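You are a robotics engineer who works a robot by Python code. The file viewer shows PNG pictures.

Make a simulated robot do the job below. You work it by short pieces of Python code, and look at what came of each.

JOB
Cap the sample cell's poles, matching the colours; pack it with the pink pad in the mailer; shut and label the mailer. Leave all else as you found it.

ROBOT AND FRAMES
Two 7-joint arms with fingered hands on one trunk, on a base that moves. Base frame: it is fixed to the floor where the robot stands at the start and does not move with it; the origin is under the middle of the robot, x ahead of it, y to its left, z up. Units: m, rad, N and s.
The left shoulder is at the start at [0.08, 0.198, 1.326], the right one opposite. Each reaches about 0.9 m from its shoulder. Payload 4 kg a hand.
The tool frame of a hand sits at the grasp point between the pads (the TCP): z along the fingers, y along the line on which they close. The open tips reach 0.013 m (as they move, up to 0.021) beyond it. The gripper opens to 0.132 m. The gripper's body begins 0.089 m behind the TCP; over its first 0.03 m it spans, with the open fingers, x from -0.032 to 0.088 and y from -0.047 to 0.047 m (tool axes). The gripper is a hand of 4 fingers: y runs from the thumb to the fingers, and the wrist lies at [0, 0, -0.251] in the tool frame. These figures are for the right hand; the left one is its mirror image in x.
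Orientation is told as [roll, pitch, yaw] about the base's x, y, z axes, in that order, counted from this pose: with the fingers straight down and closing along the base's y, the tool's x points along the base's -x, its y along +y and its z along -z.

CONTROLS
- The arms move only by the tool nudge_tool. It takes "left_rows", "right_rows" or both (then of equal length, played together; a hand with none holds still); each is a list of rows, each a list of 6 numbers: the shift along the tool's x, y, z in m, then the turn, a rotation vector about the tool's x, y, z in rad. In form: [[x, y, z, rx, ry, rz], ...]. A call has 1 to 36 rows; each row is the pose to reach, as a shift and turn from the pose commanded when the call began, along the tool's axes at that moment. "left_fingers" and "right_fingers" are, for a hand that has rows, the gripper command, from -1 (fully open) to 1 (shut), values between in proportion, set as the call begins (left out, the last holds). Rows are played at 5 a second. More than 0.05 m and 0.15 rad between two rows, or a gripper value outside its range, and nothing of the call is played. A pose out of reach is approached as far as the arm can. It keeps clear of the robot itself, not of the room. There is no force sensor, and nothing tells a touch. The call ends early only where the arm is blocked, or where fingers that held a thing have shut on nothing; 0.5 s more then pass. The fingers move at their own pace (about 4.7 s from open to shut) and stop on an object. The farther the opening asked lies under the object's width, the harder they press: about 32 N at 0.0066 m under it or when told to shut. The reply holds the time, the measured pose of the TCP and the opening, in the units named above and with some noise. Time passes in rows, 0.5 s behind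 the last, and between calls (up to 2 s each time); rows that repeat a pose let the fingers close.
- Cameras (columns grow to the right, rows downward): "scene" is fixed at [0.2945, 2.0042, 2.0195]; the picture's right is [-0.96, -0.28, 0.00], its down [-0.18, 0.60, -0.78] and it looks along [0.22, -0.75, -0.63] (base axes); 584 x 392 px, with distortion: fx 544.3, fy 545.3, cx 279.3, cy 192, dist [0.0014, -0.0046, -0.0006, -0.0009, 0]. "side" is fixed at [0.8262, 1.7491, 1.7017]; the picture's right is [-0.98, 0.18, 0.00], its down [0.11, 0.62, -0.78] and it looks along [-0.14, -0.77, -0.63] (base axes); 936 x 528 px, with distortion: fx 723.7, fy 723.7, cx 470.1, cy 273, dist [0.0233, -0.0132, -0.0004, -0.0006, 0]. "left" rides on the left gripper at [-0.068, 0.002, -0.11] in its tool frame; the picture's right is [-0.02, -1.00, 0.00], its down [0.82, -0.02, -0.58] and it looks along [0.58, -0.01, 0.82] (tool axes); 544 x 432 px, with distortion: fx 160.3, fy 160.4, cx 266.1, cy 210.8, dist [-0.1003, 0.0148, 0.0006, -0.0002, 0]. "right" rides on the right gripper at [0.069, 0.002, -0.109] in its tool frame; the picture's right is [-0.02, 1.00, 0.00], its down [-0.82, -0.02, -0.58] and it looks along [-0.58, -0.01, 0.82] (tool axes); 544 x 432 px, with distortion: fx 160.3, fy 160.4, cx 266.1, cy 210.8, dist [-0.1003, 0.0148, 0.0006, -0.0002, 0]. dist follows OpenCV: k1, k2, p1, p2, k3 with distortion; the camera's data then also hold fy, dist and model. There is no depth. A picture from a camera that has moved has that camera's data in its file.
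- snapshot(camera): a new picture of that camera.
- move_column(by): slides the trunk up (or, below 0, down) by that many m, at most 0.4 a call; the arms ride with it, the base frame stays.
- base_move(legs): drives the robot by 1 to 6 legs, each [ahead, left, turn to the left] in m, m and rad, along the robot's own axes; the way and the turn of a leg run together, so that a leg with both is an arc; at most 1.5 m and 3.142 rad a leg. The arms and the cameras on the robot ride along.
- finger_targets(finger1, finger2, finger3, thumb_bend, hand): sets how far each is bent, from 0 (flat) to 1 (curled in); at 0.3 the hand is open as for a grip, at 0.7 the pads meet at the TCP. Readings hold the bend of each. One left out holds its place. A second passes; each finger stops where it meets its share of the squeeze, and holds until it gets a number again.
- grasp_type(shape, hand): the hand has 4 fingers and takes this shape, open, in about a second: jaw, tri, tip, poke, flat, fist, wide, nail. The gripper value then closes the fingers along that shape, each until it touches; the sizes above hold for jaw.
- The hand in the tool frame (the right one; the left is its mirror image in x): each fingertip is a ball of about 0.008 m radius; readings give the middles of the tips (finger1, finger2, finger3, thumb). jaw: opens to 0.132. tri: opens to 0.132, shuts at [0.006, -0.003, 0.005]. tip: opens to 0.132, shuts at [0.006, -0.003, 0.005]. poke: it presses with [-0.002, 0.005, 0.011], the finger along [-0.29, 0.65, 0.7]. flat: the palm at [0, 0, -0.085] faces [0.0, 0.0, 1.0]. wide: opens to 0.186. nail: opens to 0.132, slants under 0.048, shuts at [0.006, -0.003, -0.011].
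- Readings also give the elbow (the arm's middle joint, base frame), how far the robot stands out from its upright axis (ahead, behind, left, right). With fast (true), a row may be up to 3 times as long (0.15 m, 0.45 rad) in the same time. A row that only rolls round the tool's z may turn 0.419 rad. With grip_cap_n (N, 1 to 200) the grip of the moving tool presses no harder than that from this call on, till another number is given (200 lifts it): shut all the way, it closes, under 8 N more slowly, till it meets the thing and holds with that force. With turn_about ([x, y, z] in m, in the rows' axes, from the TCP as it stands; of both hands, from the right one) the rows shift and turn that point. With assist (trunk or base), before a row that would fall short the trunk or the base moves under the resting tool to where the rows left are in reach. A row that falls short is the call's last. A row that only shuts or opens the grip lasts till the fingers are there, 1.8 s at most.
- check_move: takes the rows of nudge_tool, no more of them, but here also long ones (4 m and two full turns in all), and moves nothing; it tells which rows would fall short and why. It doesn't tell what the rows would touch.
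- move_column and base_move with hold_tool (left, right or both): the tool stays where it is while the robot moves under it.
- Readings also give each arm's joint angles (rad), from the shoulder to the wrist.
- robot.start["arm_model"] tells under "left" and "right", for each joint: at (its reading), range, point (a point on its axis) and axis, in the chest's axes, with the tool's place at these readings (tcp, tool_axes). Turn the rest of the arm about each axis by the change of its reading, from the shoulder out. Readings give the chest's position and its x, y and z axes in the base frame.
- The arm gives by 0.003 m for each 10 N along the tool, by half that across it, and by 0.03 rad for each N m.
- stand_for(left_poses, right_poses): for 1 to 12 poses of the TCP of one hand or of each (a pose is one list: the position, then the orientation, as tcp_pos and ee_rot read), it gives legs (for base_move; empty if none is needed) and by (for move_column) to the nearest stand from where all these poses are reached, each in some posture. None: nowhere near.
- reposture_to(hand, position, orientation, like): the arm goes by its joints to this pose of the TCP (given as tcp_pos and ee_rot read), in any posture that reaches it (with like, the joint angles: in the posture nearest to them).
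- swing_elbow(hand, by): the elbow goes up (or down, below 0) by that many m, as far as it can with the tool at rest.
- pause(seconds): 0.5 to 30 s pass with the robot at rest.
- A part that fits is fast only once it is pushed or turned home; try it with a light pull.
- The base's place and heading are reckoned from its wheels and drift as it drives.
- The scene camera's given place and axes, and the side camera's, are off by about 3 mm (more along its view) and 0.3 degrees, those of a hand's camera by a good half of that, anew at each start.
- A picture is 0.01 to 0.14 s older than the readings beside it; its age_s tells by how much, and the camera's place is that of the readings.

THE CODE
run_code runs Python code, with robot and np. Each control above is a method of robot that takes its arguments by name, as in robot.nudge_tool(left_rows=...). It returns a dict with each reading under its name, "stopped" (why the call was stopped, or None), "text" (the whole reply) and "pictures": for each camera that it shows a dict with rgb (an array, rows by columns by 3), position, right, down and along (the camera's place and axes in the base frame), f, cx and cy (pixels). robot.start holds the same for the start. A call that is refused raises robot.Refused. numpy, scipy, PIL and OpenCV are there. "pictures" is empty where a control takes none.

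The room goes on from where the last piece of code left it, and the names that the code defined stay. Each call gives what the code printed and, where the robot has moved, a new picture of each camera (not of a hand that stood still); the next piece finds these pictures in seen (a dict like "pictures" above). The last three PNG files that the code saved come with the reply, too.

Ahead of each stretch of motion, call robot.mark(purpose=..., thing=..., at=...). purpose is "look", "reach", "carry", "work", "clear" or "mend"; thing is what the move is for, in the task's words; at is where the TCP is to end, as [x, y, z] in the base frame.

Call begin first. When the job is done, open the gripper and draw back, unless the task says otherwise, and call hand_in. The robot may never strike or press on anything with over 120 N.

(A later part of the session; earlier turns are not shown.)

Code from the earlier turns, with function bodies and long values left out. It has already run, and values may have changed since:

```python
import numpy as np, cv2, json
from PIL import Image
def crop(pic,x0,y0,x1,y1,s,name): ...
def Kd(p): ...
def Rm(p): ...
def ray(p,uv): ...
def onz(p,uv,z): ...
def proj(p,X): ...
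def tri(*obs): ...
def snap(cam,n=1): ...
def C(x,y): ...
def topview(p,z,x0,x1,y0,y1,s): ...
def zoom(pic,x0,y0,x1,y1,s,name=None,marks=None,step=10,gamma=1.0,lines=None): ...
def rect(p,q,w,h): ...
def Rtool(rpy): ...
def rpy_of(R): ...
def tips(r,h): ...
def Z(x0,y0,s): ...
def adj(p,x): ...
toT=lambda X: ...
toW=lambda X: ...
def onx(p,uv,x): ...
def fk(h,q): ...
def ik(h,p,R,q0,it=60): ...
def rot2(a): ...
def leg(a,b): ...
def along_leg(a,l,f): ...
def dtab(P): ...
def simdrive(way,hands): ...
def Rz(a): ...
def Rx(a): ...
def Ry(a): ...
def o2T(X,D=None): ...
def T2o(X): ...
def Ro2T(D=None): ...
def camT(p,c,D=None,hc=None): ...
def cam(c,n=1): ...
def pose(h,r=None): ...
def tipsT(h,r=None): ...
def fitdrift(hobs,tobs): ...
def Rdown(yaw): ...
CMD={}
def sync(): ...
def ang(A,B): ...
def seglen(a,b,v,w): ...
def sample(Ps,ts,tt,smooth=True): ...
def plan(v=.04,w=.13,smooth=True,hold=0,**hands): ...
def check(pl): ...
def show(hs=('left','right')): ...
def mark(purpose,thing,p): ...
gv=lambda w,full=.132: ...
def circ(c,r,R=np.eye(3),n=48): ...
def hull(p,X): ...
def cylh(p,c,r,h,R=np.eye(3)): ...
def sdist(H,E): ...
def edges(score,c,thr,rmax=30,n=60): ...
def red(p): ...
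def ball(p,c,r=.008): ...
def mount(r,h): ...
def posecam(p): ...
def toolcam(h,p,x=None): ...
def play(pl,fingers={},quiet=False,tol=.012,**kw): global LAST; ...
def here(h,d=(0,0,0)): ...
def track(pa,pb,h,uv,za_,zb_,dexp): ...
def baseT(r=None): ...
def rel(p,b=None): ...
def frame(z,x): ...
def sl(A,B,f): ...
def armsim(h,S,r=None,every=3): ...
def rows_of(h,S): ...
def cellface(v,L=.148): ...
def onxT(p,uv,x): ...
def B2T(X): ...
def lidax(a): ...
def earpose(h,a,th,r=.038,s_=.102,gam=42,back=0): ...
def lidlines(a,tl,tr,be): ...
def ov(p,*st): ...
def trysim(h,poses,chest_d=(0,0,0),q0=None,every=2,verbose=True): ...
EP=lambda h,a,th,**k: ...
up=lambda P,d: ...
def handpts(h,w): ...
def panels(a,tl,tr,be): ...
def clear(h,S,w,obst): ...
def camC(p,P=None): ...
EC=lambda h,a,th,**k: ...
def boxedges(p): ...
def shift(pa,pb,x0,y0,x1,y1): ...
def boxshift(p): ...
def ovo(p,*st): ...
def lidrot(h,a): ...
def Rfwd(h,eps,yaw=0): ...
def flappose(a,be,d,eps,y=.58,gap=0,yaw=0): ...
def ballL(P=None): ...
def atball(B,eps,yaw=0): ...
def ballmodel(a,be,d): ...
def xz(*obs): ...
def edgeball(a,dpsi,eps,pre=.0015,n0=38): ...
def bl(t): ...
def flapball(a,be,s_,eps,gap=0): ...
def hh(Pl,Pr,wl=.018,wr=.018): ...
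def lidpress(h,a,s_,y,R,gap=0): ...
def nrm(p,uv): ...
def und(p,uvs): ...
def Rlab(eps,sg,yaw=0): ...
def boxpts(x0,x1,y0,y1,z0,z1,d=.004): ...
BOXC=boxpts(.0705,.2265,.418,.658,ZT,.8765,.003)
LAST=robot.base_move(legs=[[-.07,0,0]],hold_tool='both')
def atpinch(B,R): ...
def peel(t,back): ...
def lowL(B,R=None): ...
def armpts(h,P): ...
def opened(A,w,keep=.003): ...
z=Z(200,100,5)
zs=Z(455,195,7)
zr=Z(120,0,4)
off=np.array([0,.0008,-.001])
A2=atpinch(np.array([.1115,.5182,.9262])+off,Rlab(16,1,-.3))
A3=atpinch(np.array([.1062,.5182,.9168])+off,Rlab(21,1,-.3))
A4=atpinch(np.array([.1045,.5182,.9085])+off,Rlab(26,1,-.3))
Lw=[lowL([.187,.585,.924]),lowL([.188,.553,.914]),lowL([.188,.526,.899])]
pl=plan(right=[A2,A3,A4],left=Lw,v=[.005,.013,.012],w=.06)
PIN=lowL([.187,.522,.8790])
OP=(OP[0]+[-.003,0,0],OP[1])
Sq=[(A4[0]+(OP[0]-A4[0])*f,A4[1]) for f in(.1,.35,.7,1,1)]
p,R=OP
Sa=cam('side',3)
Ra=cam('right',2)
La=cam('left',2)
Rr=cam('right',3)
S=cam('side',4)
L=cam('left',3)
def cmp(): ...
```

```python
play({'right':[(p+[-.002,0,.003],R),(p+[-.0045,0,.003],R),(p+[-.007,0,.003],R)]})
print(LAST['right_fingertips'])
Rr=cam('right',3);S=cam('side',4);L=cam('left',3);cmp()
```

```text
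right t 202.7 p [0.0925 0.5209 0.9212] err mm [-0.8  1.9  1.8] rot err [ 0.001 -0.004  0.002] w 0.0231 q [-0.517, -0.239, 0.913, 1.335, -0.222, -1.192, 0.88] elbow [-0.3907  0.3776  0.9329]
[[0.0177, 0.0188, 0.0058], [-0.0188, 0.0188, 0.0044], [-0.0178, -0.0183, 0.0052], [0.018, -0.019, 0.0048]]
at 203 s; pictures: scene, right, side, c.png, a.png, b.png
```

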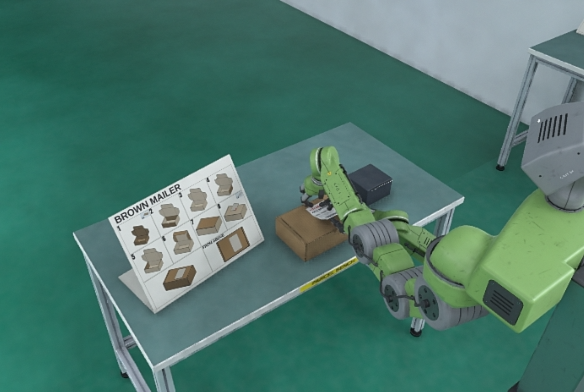

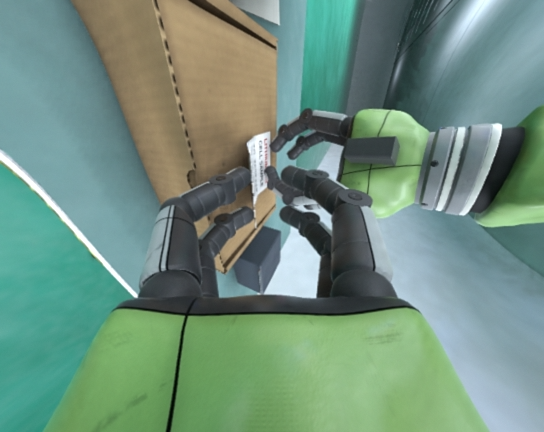

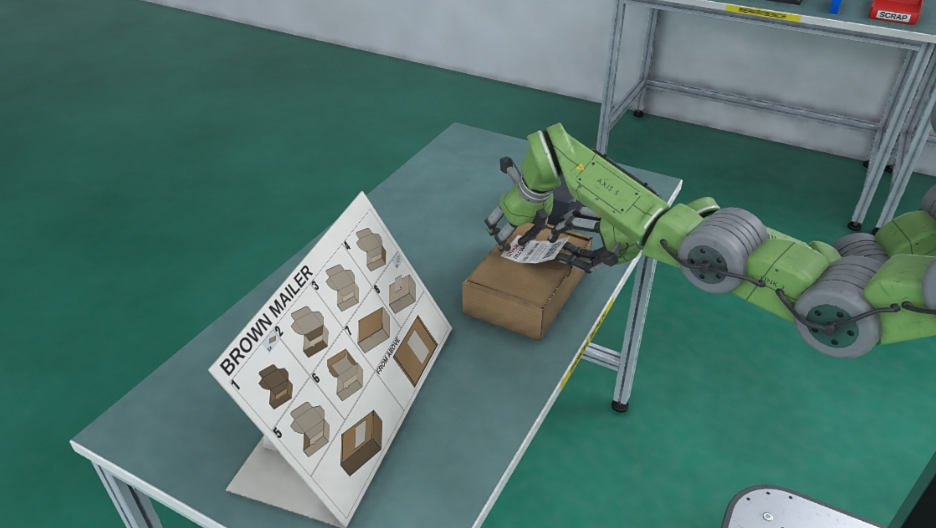

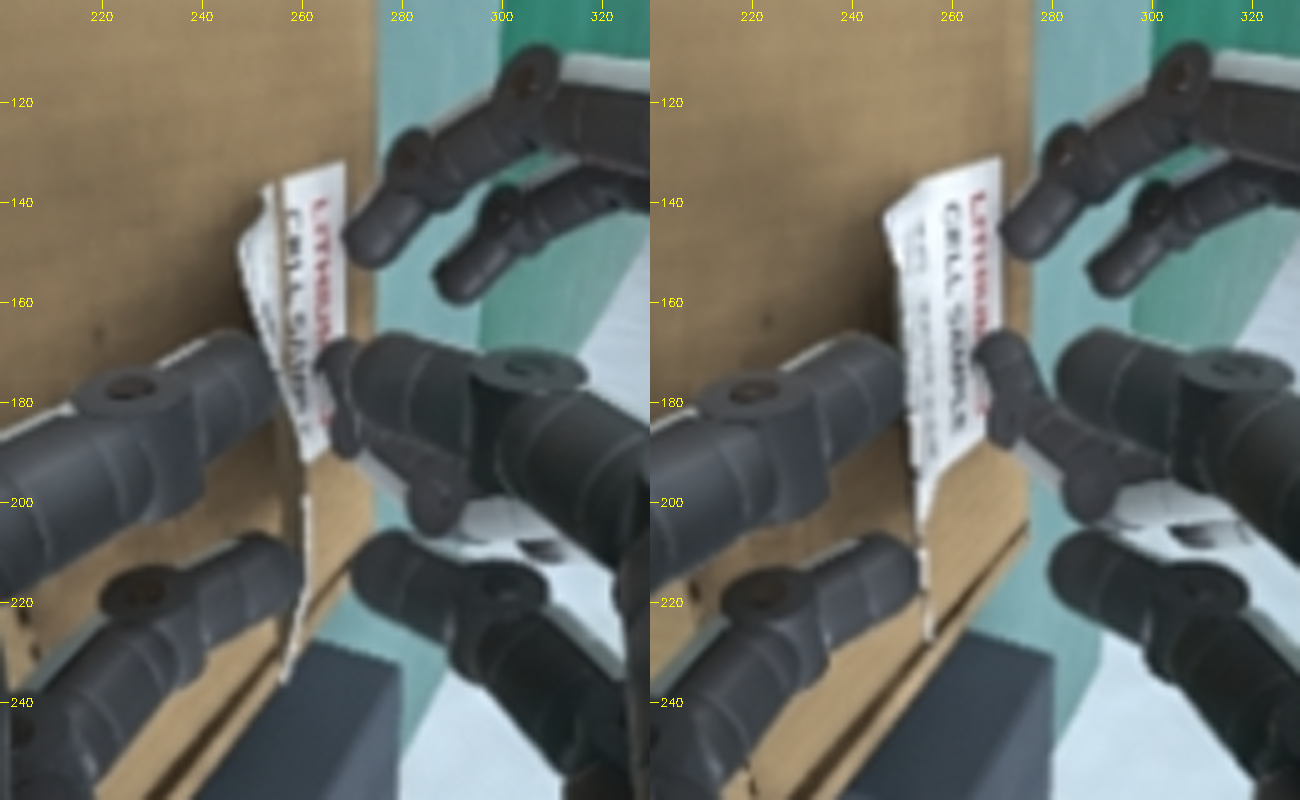

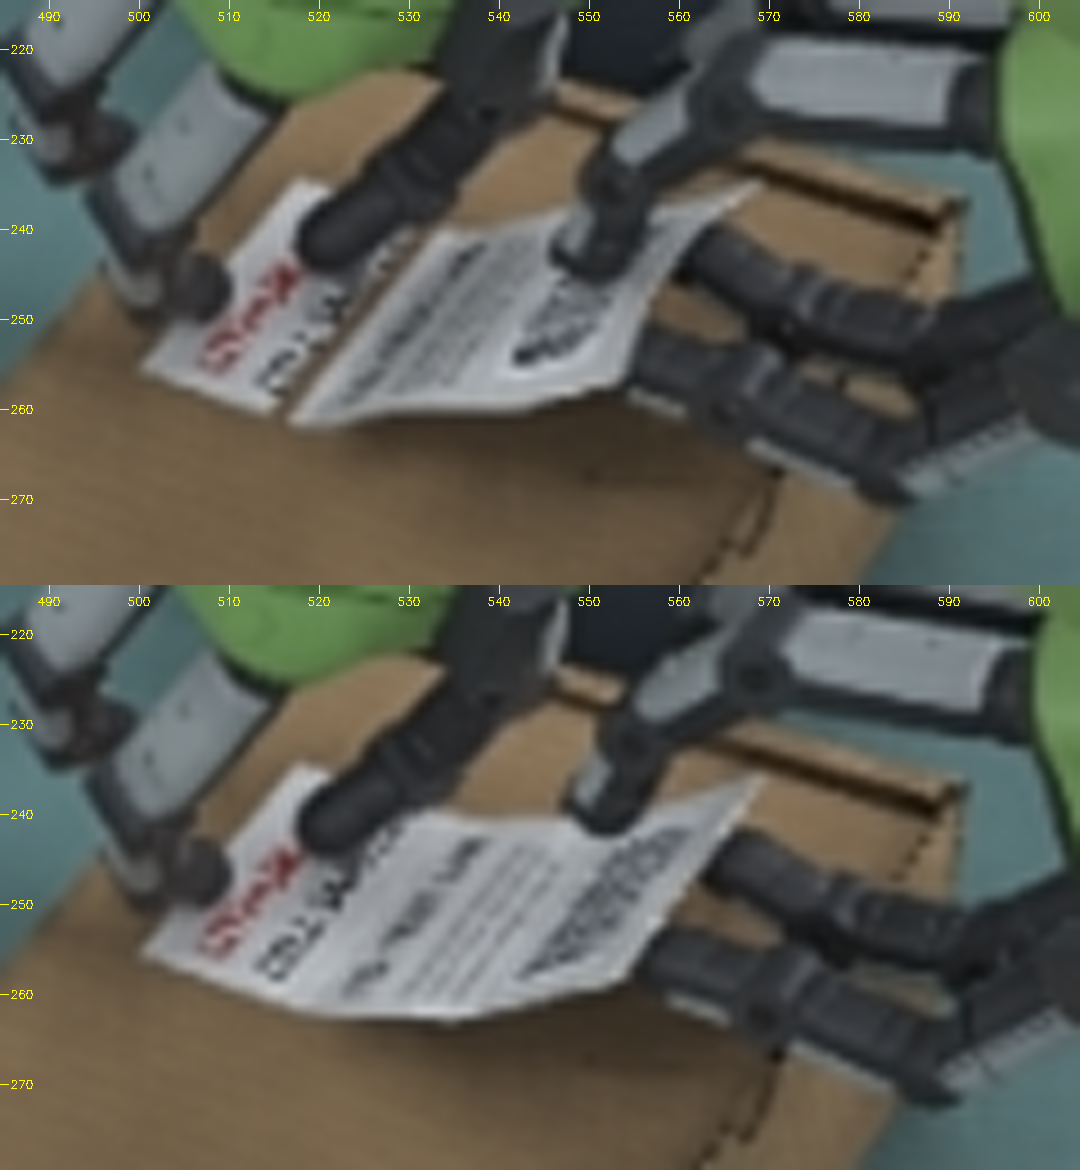

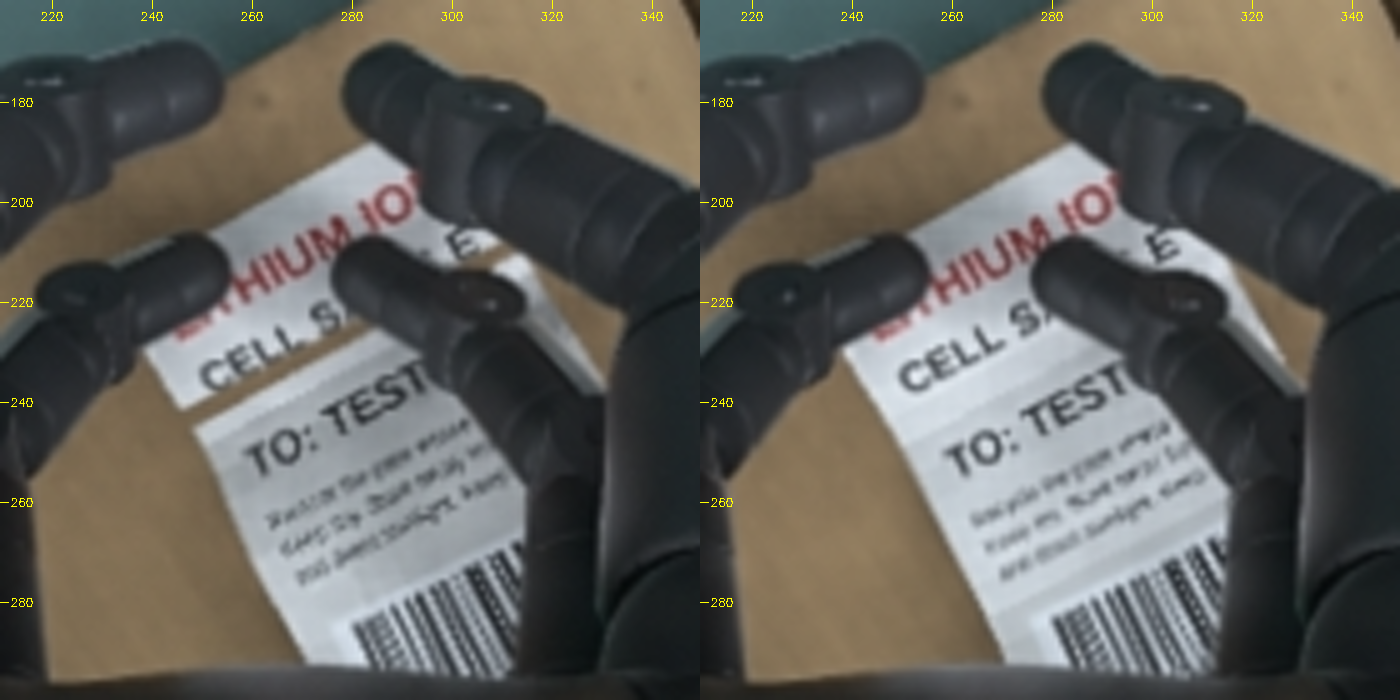

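```python
pl=plan(right=[(p+[-.028,0,.001],R),(p+[-.045,-.02,.006],R),(np.array([.04,.42,.94]),Rlab(22,1,5))],v=[.006,.018,.03])
print(len(pl['right']),clear('right',pl['right'],.023,BOXC));assert 'every row' in check(pl)['text']
mark('clear','label',pl['right'][-1][0])
play(pl)
Sa,Ra,La=S,Rr,L
Rr=cam('right',3);S=cam('side',4);L=cam('left',3);cmp();zoom(Rr,170,0,330,200,6,'c.png',step=20);
```

```text
8 [ 8 11 13 14 23 31 39 48]
check 8 every row is in reach
right fingertips at the last pose, as now bent (base frame): [[0.397, 0.753, 0.957], [0.375, 0.725, 0.957], [0.364, 0.733, 0.922], [0.385, 0.762, 0.922]]
right t 204.9 p [0.0401 0.4214 0.9418] err mm [0.1 1.4 1.8] rot err [-0.     0.003  0.002] w 0.0231 q [-0.246, -0.611, 0.986, 1.679, 0.093, -1.031, 0.452] elbow [-0.4716  0.3322  0.9246]
at 205 s; pictures: scene, right, side, a.png, b.png, c.png
```

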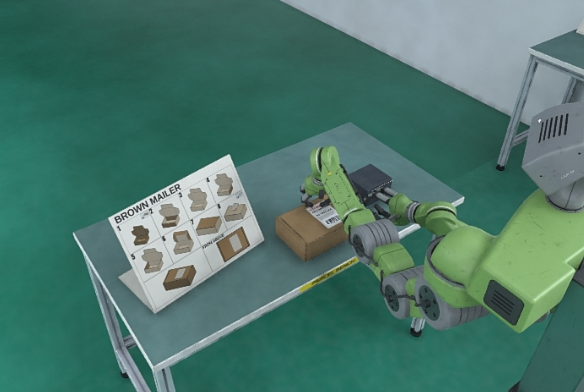

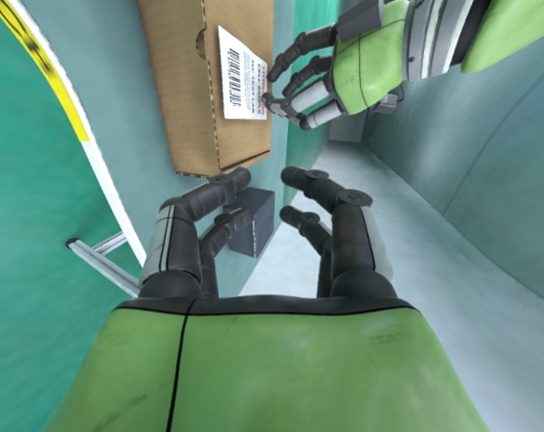

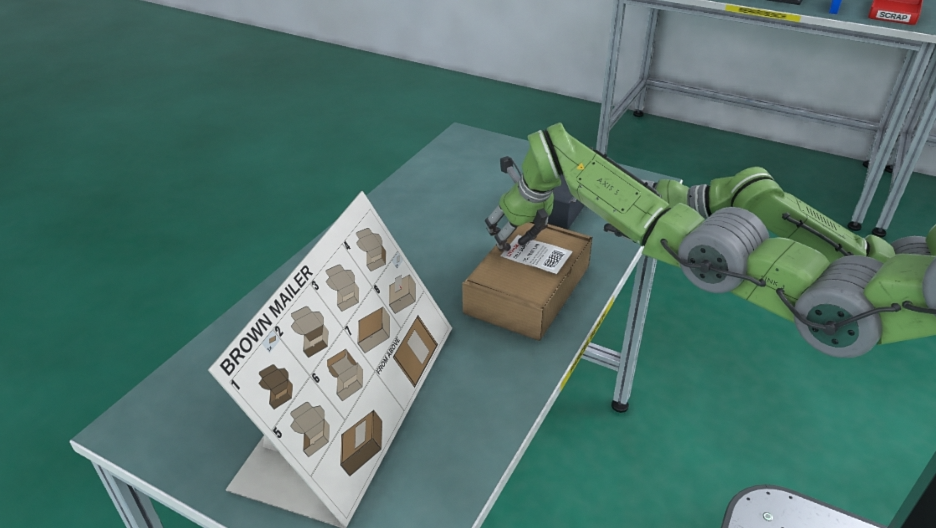

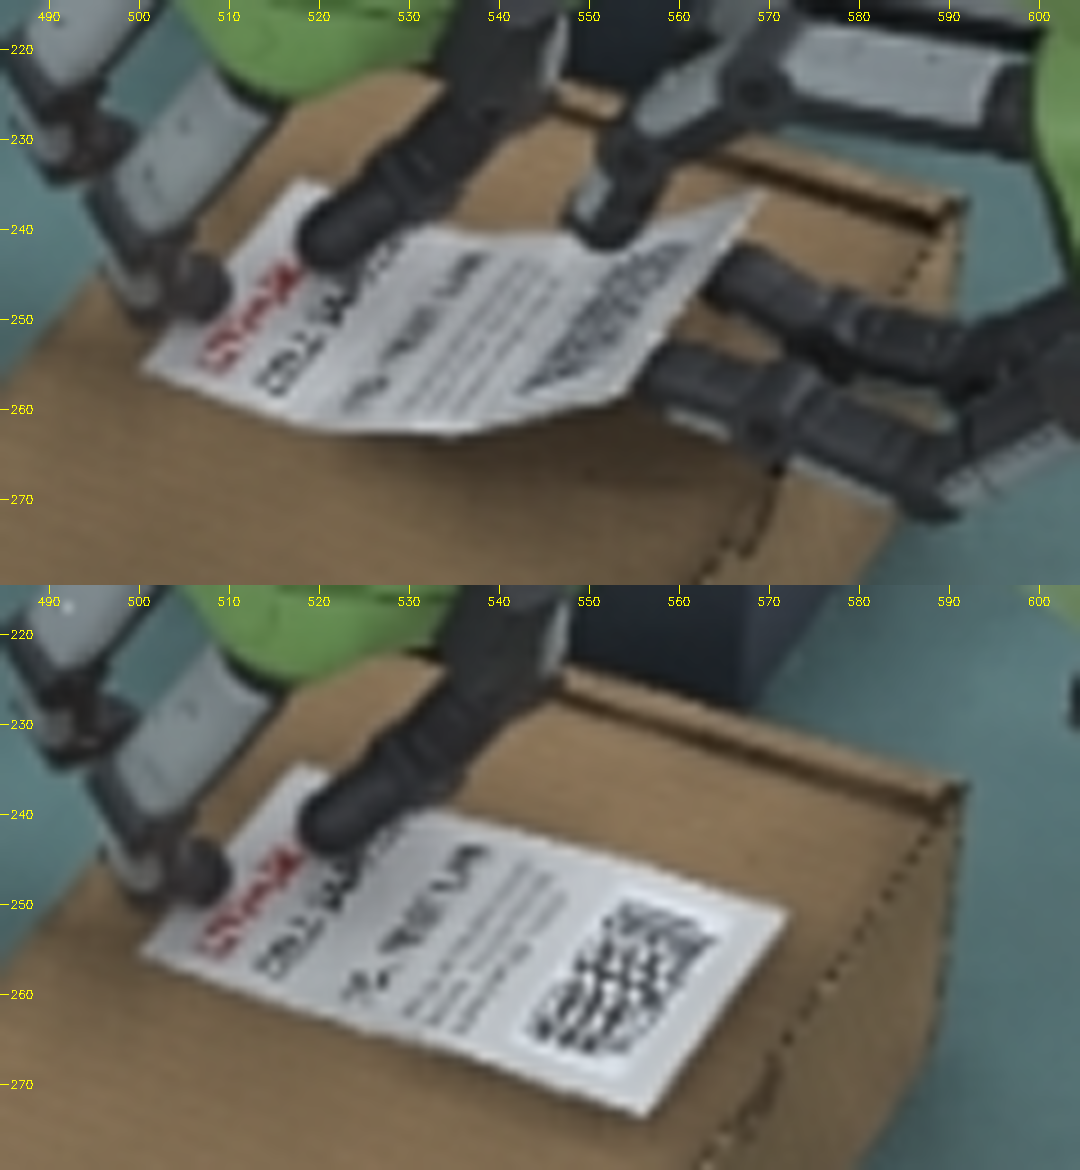

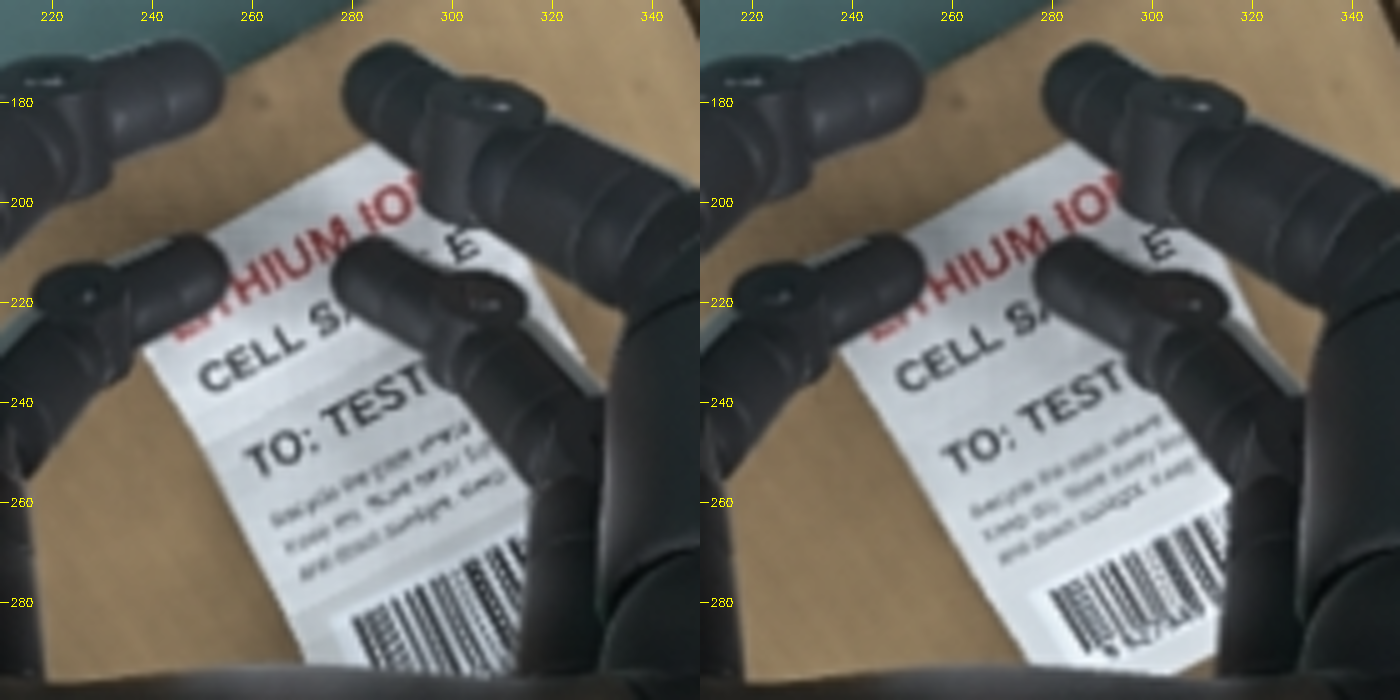

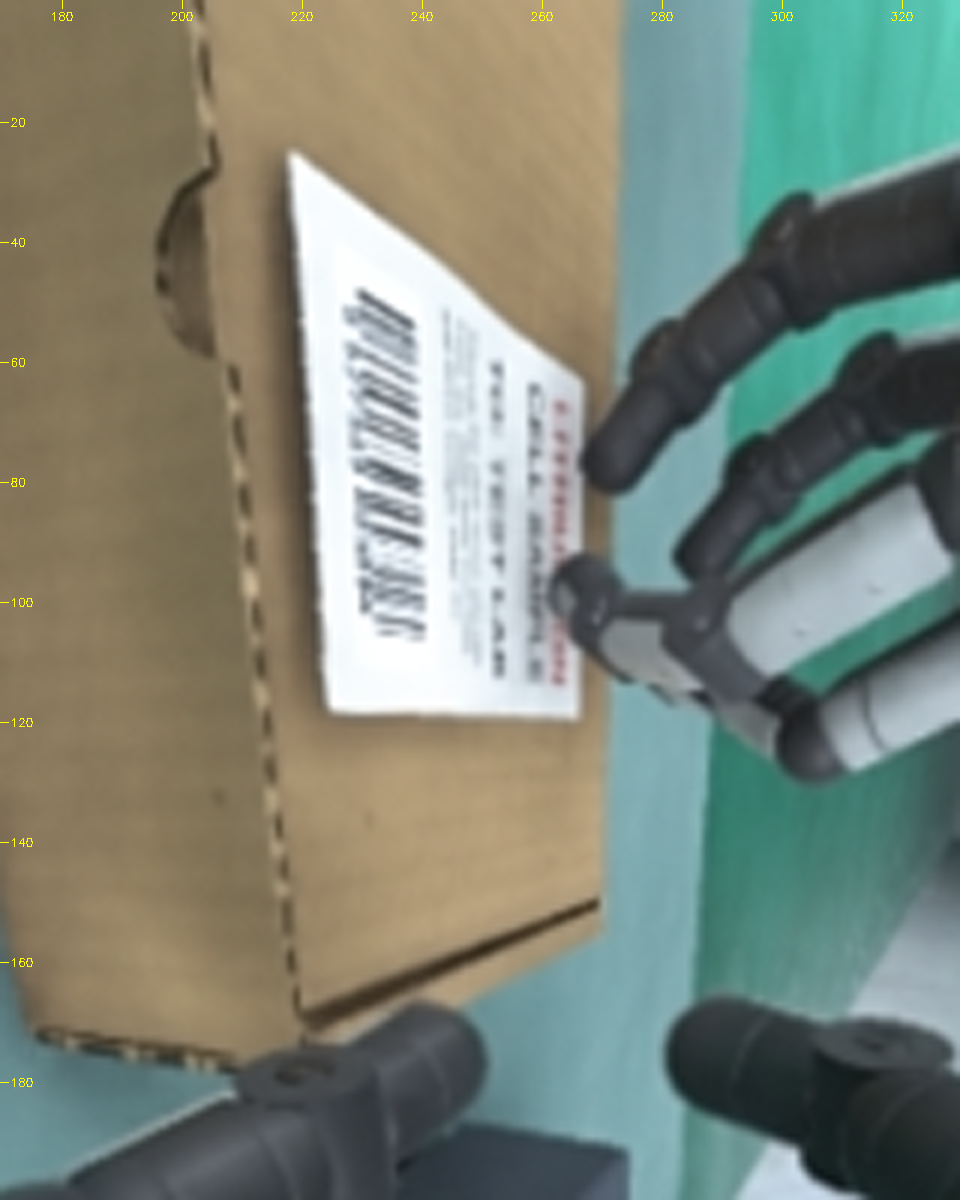

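```python
RP0=CMD['left'][1];RPR=Rfwd('left',65,-3)
def dab(x,y,zp=.8808,zh=.892): return [lowL([x,y,zh],RPR),lowL([x,y,.8845],RPR),lowL([x,y,zp],RPR),lowL([x,y,zp],RPR),lowL([x,y,zp],RPR)]
def rise(x,y): return [lowL([x,y,.8915],RPR)]
YL=.5165
Sq=[lowL([.187,.522,.8905],RP0)]+[lowL([.187+.008*f,.522-.005*f,.895],sl(RP0,RPR,f)) for f in(.25,.5,.75)]+dab(.196,YL)+rise(.196,YL)+[lowL([.18,YL,.895],RPR)]+dab(.165,YL)
t=check({'left':Sq})['text'];assert 'every row' in t
print(min(np.linalg.norm(armpts('left',P)[:,None]-armpts('right',CMD['right'])[None],axis=2).min() for P in(Sq[6],dab(.1,YL)[-1])))
trysim('left',Sq,every=5)
mark('work','label: press it on',Sq[-1][0])
play({'left':Sq},fingers={'left':gv(.028,.186)})
print(tipsT('left'))
Sa,Ra,La=S,Rr,L
Rr=cam('right',4);S=cam('side',4);L=cam('left',3);cmp();Image.fromarray(np.hstack([zoom(p,190,10,290,135,7,step=20) for p in(Ra,Rr)])).save('c.png')
```

```text
check 16 every row is in reach
left fingertips at the last pose, as now bent (base frame): [[0.57, 0.724, 0.897], [0.547, 0.747, 0.882], [0.523, 0.723, 0.882], [0.546, 0.7, 0.897]]
0.18089570860869125
left 0 [-0.26  0.81  0.57  0.42  0.62 -1.66  1.8 ] 0.0001 [-0.19  0.65  1.1 ]
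left 5 [-0.34  0.9   0.5   0.35  0.34 -1.58  2.33] 0.0001 [-0.18  0.62  1.11]
left 10 [-0.35  0.78  0.64  0.39  0.38 -1.67  2.37] 0.0 [-0.2   0.63  1.1 ]
left 15 [-0.36  0.67  0.71  0.44  0.38 -1.69  2.38] 0.0 [-0.21  0.63  1.08]
left t 208.2 p [0.1789 0.516  0.8973] err mm [-0.3  0.2  4.4] rot err [-0.    -0.003 -0.001] w 0.0285 q [-0.36, 0.644, 0.757, 0.438, 0.387, -1.703, 2.391] elbow [-0.2147  0.6327  1.0793]
[[0.1984 0.5369 0.9004]
 [0.1659 0.5377 0.8852]
 [0.1638 0.4951 0.885 ]
 [0.1955 0.4933 0.9001]]
at 208 s; pictures: scene, left, side, a.png, b.png, c.png
```

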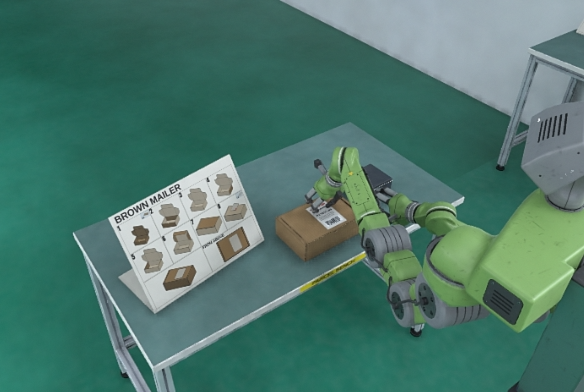

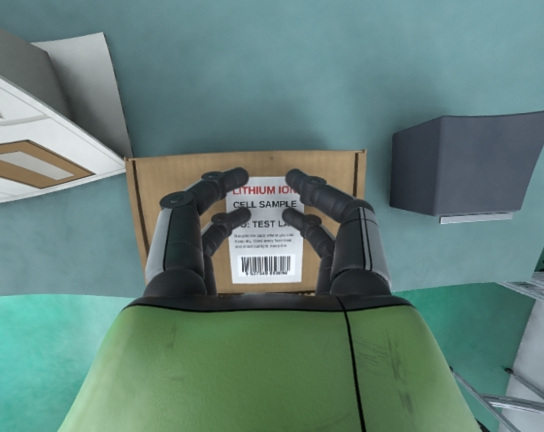

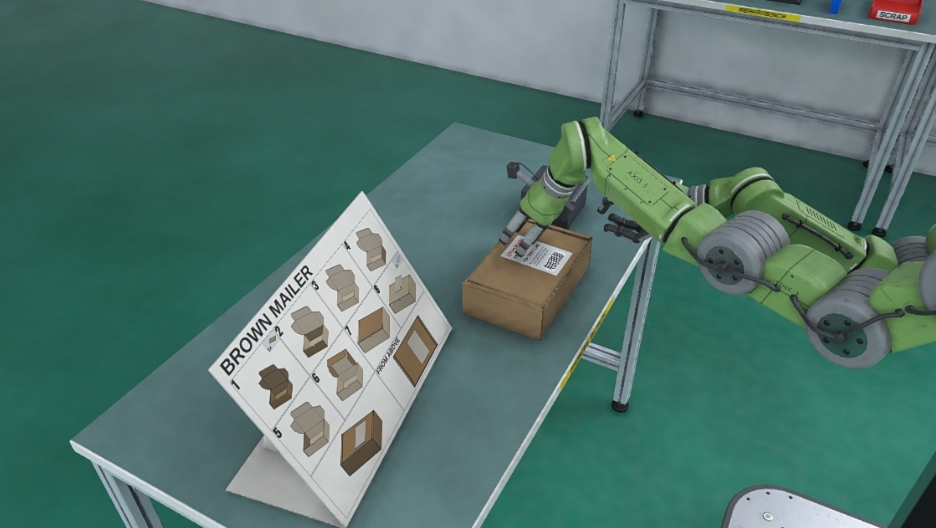

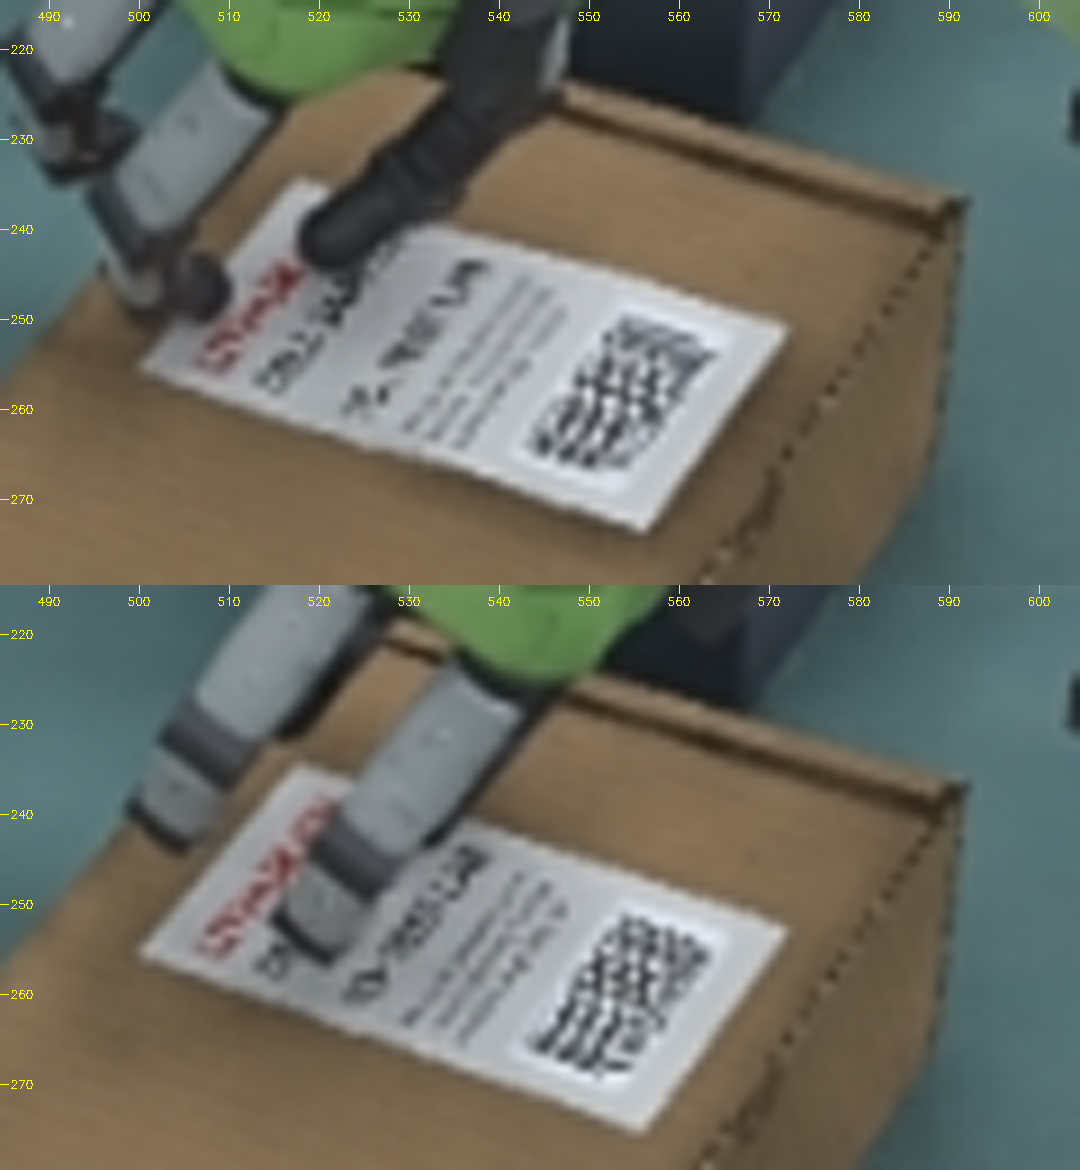

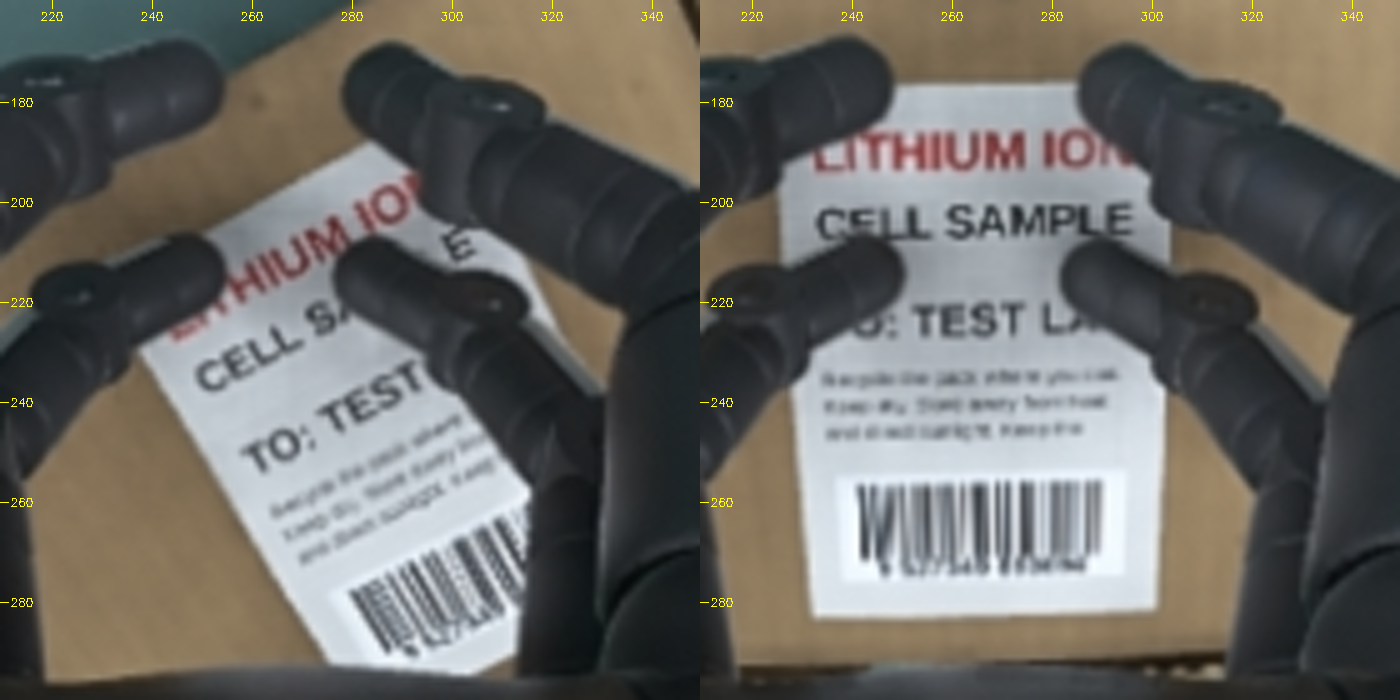

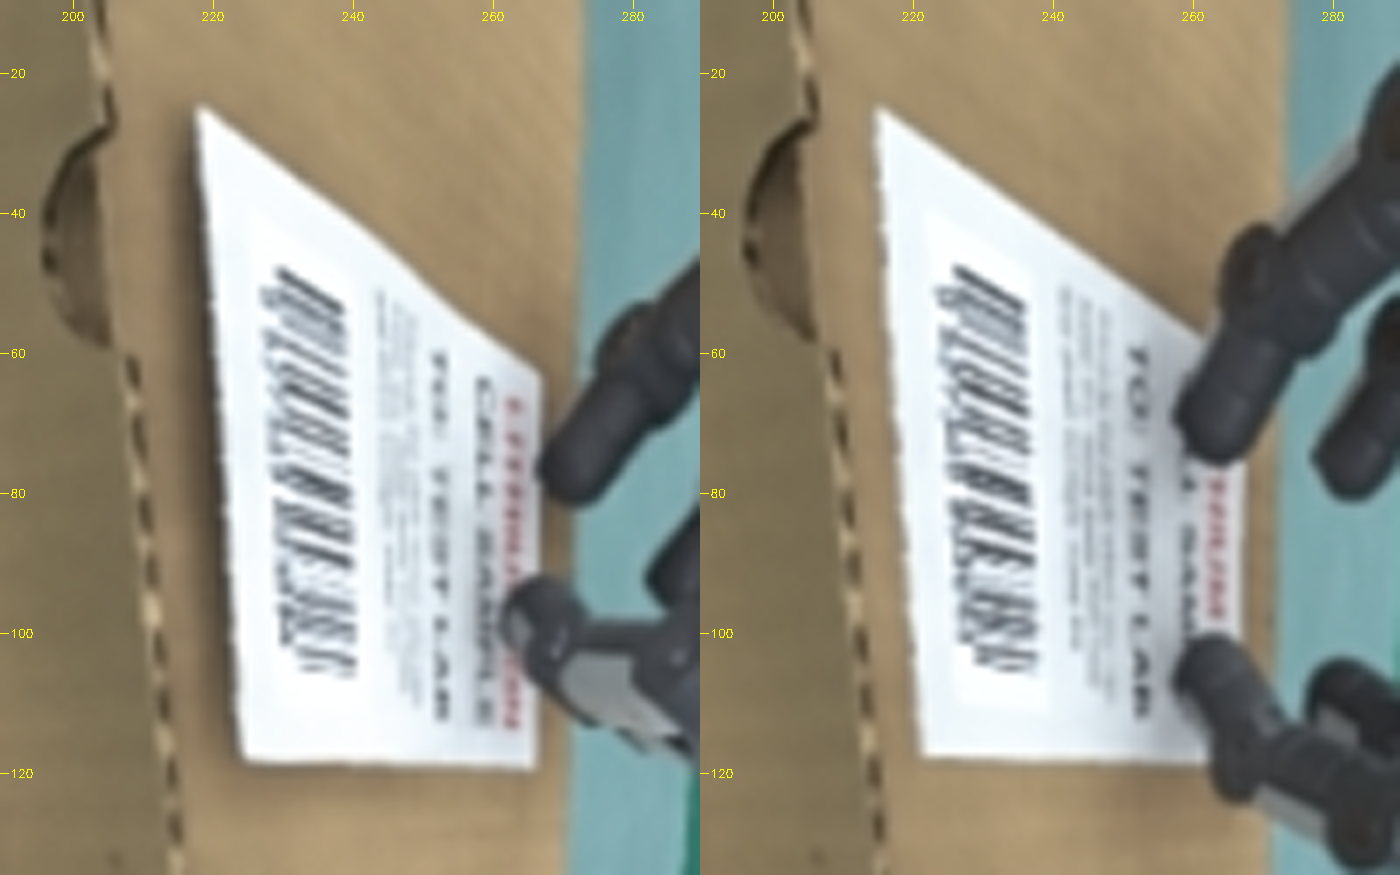

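```python
Sq=rise(.165,YL)+[lowL([.148,YL,.895],RPR)]+dab(.131,YL+.0005,.8808)+rise(.131,YL+.0005)+[lowL([.115,YL+.001,.895],RPR)]+dab(.100,YL+.001,.8808)
assert 'every row' in check({'left':Sq})['text']
mark('work','label: press it on',Sq[-1][0])
play({'left':Sq})
print(tipsT('left'))
Sa,Ra,La=S,Rr,L
Rr=cam('right',4);S=cam('side',4);L=cam('left',3);cmp();Image.fromarray(np.hstack([zoom(p,190,10,290,135,7,step=20) for p in(Ra,Rr)])).save('c.png');boxshift(S)
```

```text
check 14 every row is in reach
left fingertips at the last pose, as now bent (base frame): [[0.526, 0.772, 0.897], [0.502, 0.794, 0.882], [0.471, 0.764, 0.882], [0.494, 0.741, 0.897]]
left t 211.3 p [0.113  0.5196 0.8963] err mm [-1.2  2.8  3.4] rot err [-0.003  0.    -0.001] w 0.0285 q [-0.398, 0.297, 1.035, 0.635, 0.459, -1.883, 2.496] elbow [-0.2661  0.6382  1.0411]
[[0.1326 0.5405 0.8993]
 [0.1002 0.5431 0.8842]
 [0.0978 0.4987 0.8841]
 [0.1296 0.497  0.8991]]
BL 0.998 [0.7547 0.4415] [-1.8  0.4  0. ]
FL 0.999 [0.7251 0.2417] [-1.4 -0.1  0. ]
FR 0.945 [0.3233 0.7226] [-1.4  1.9  0. ]
at 211 s; pictures: scene, left, side, a.png, b.png, c.png
```

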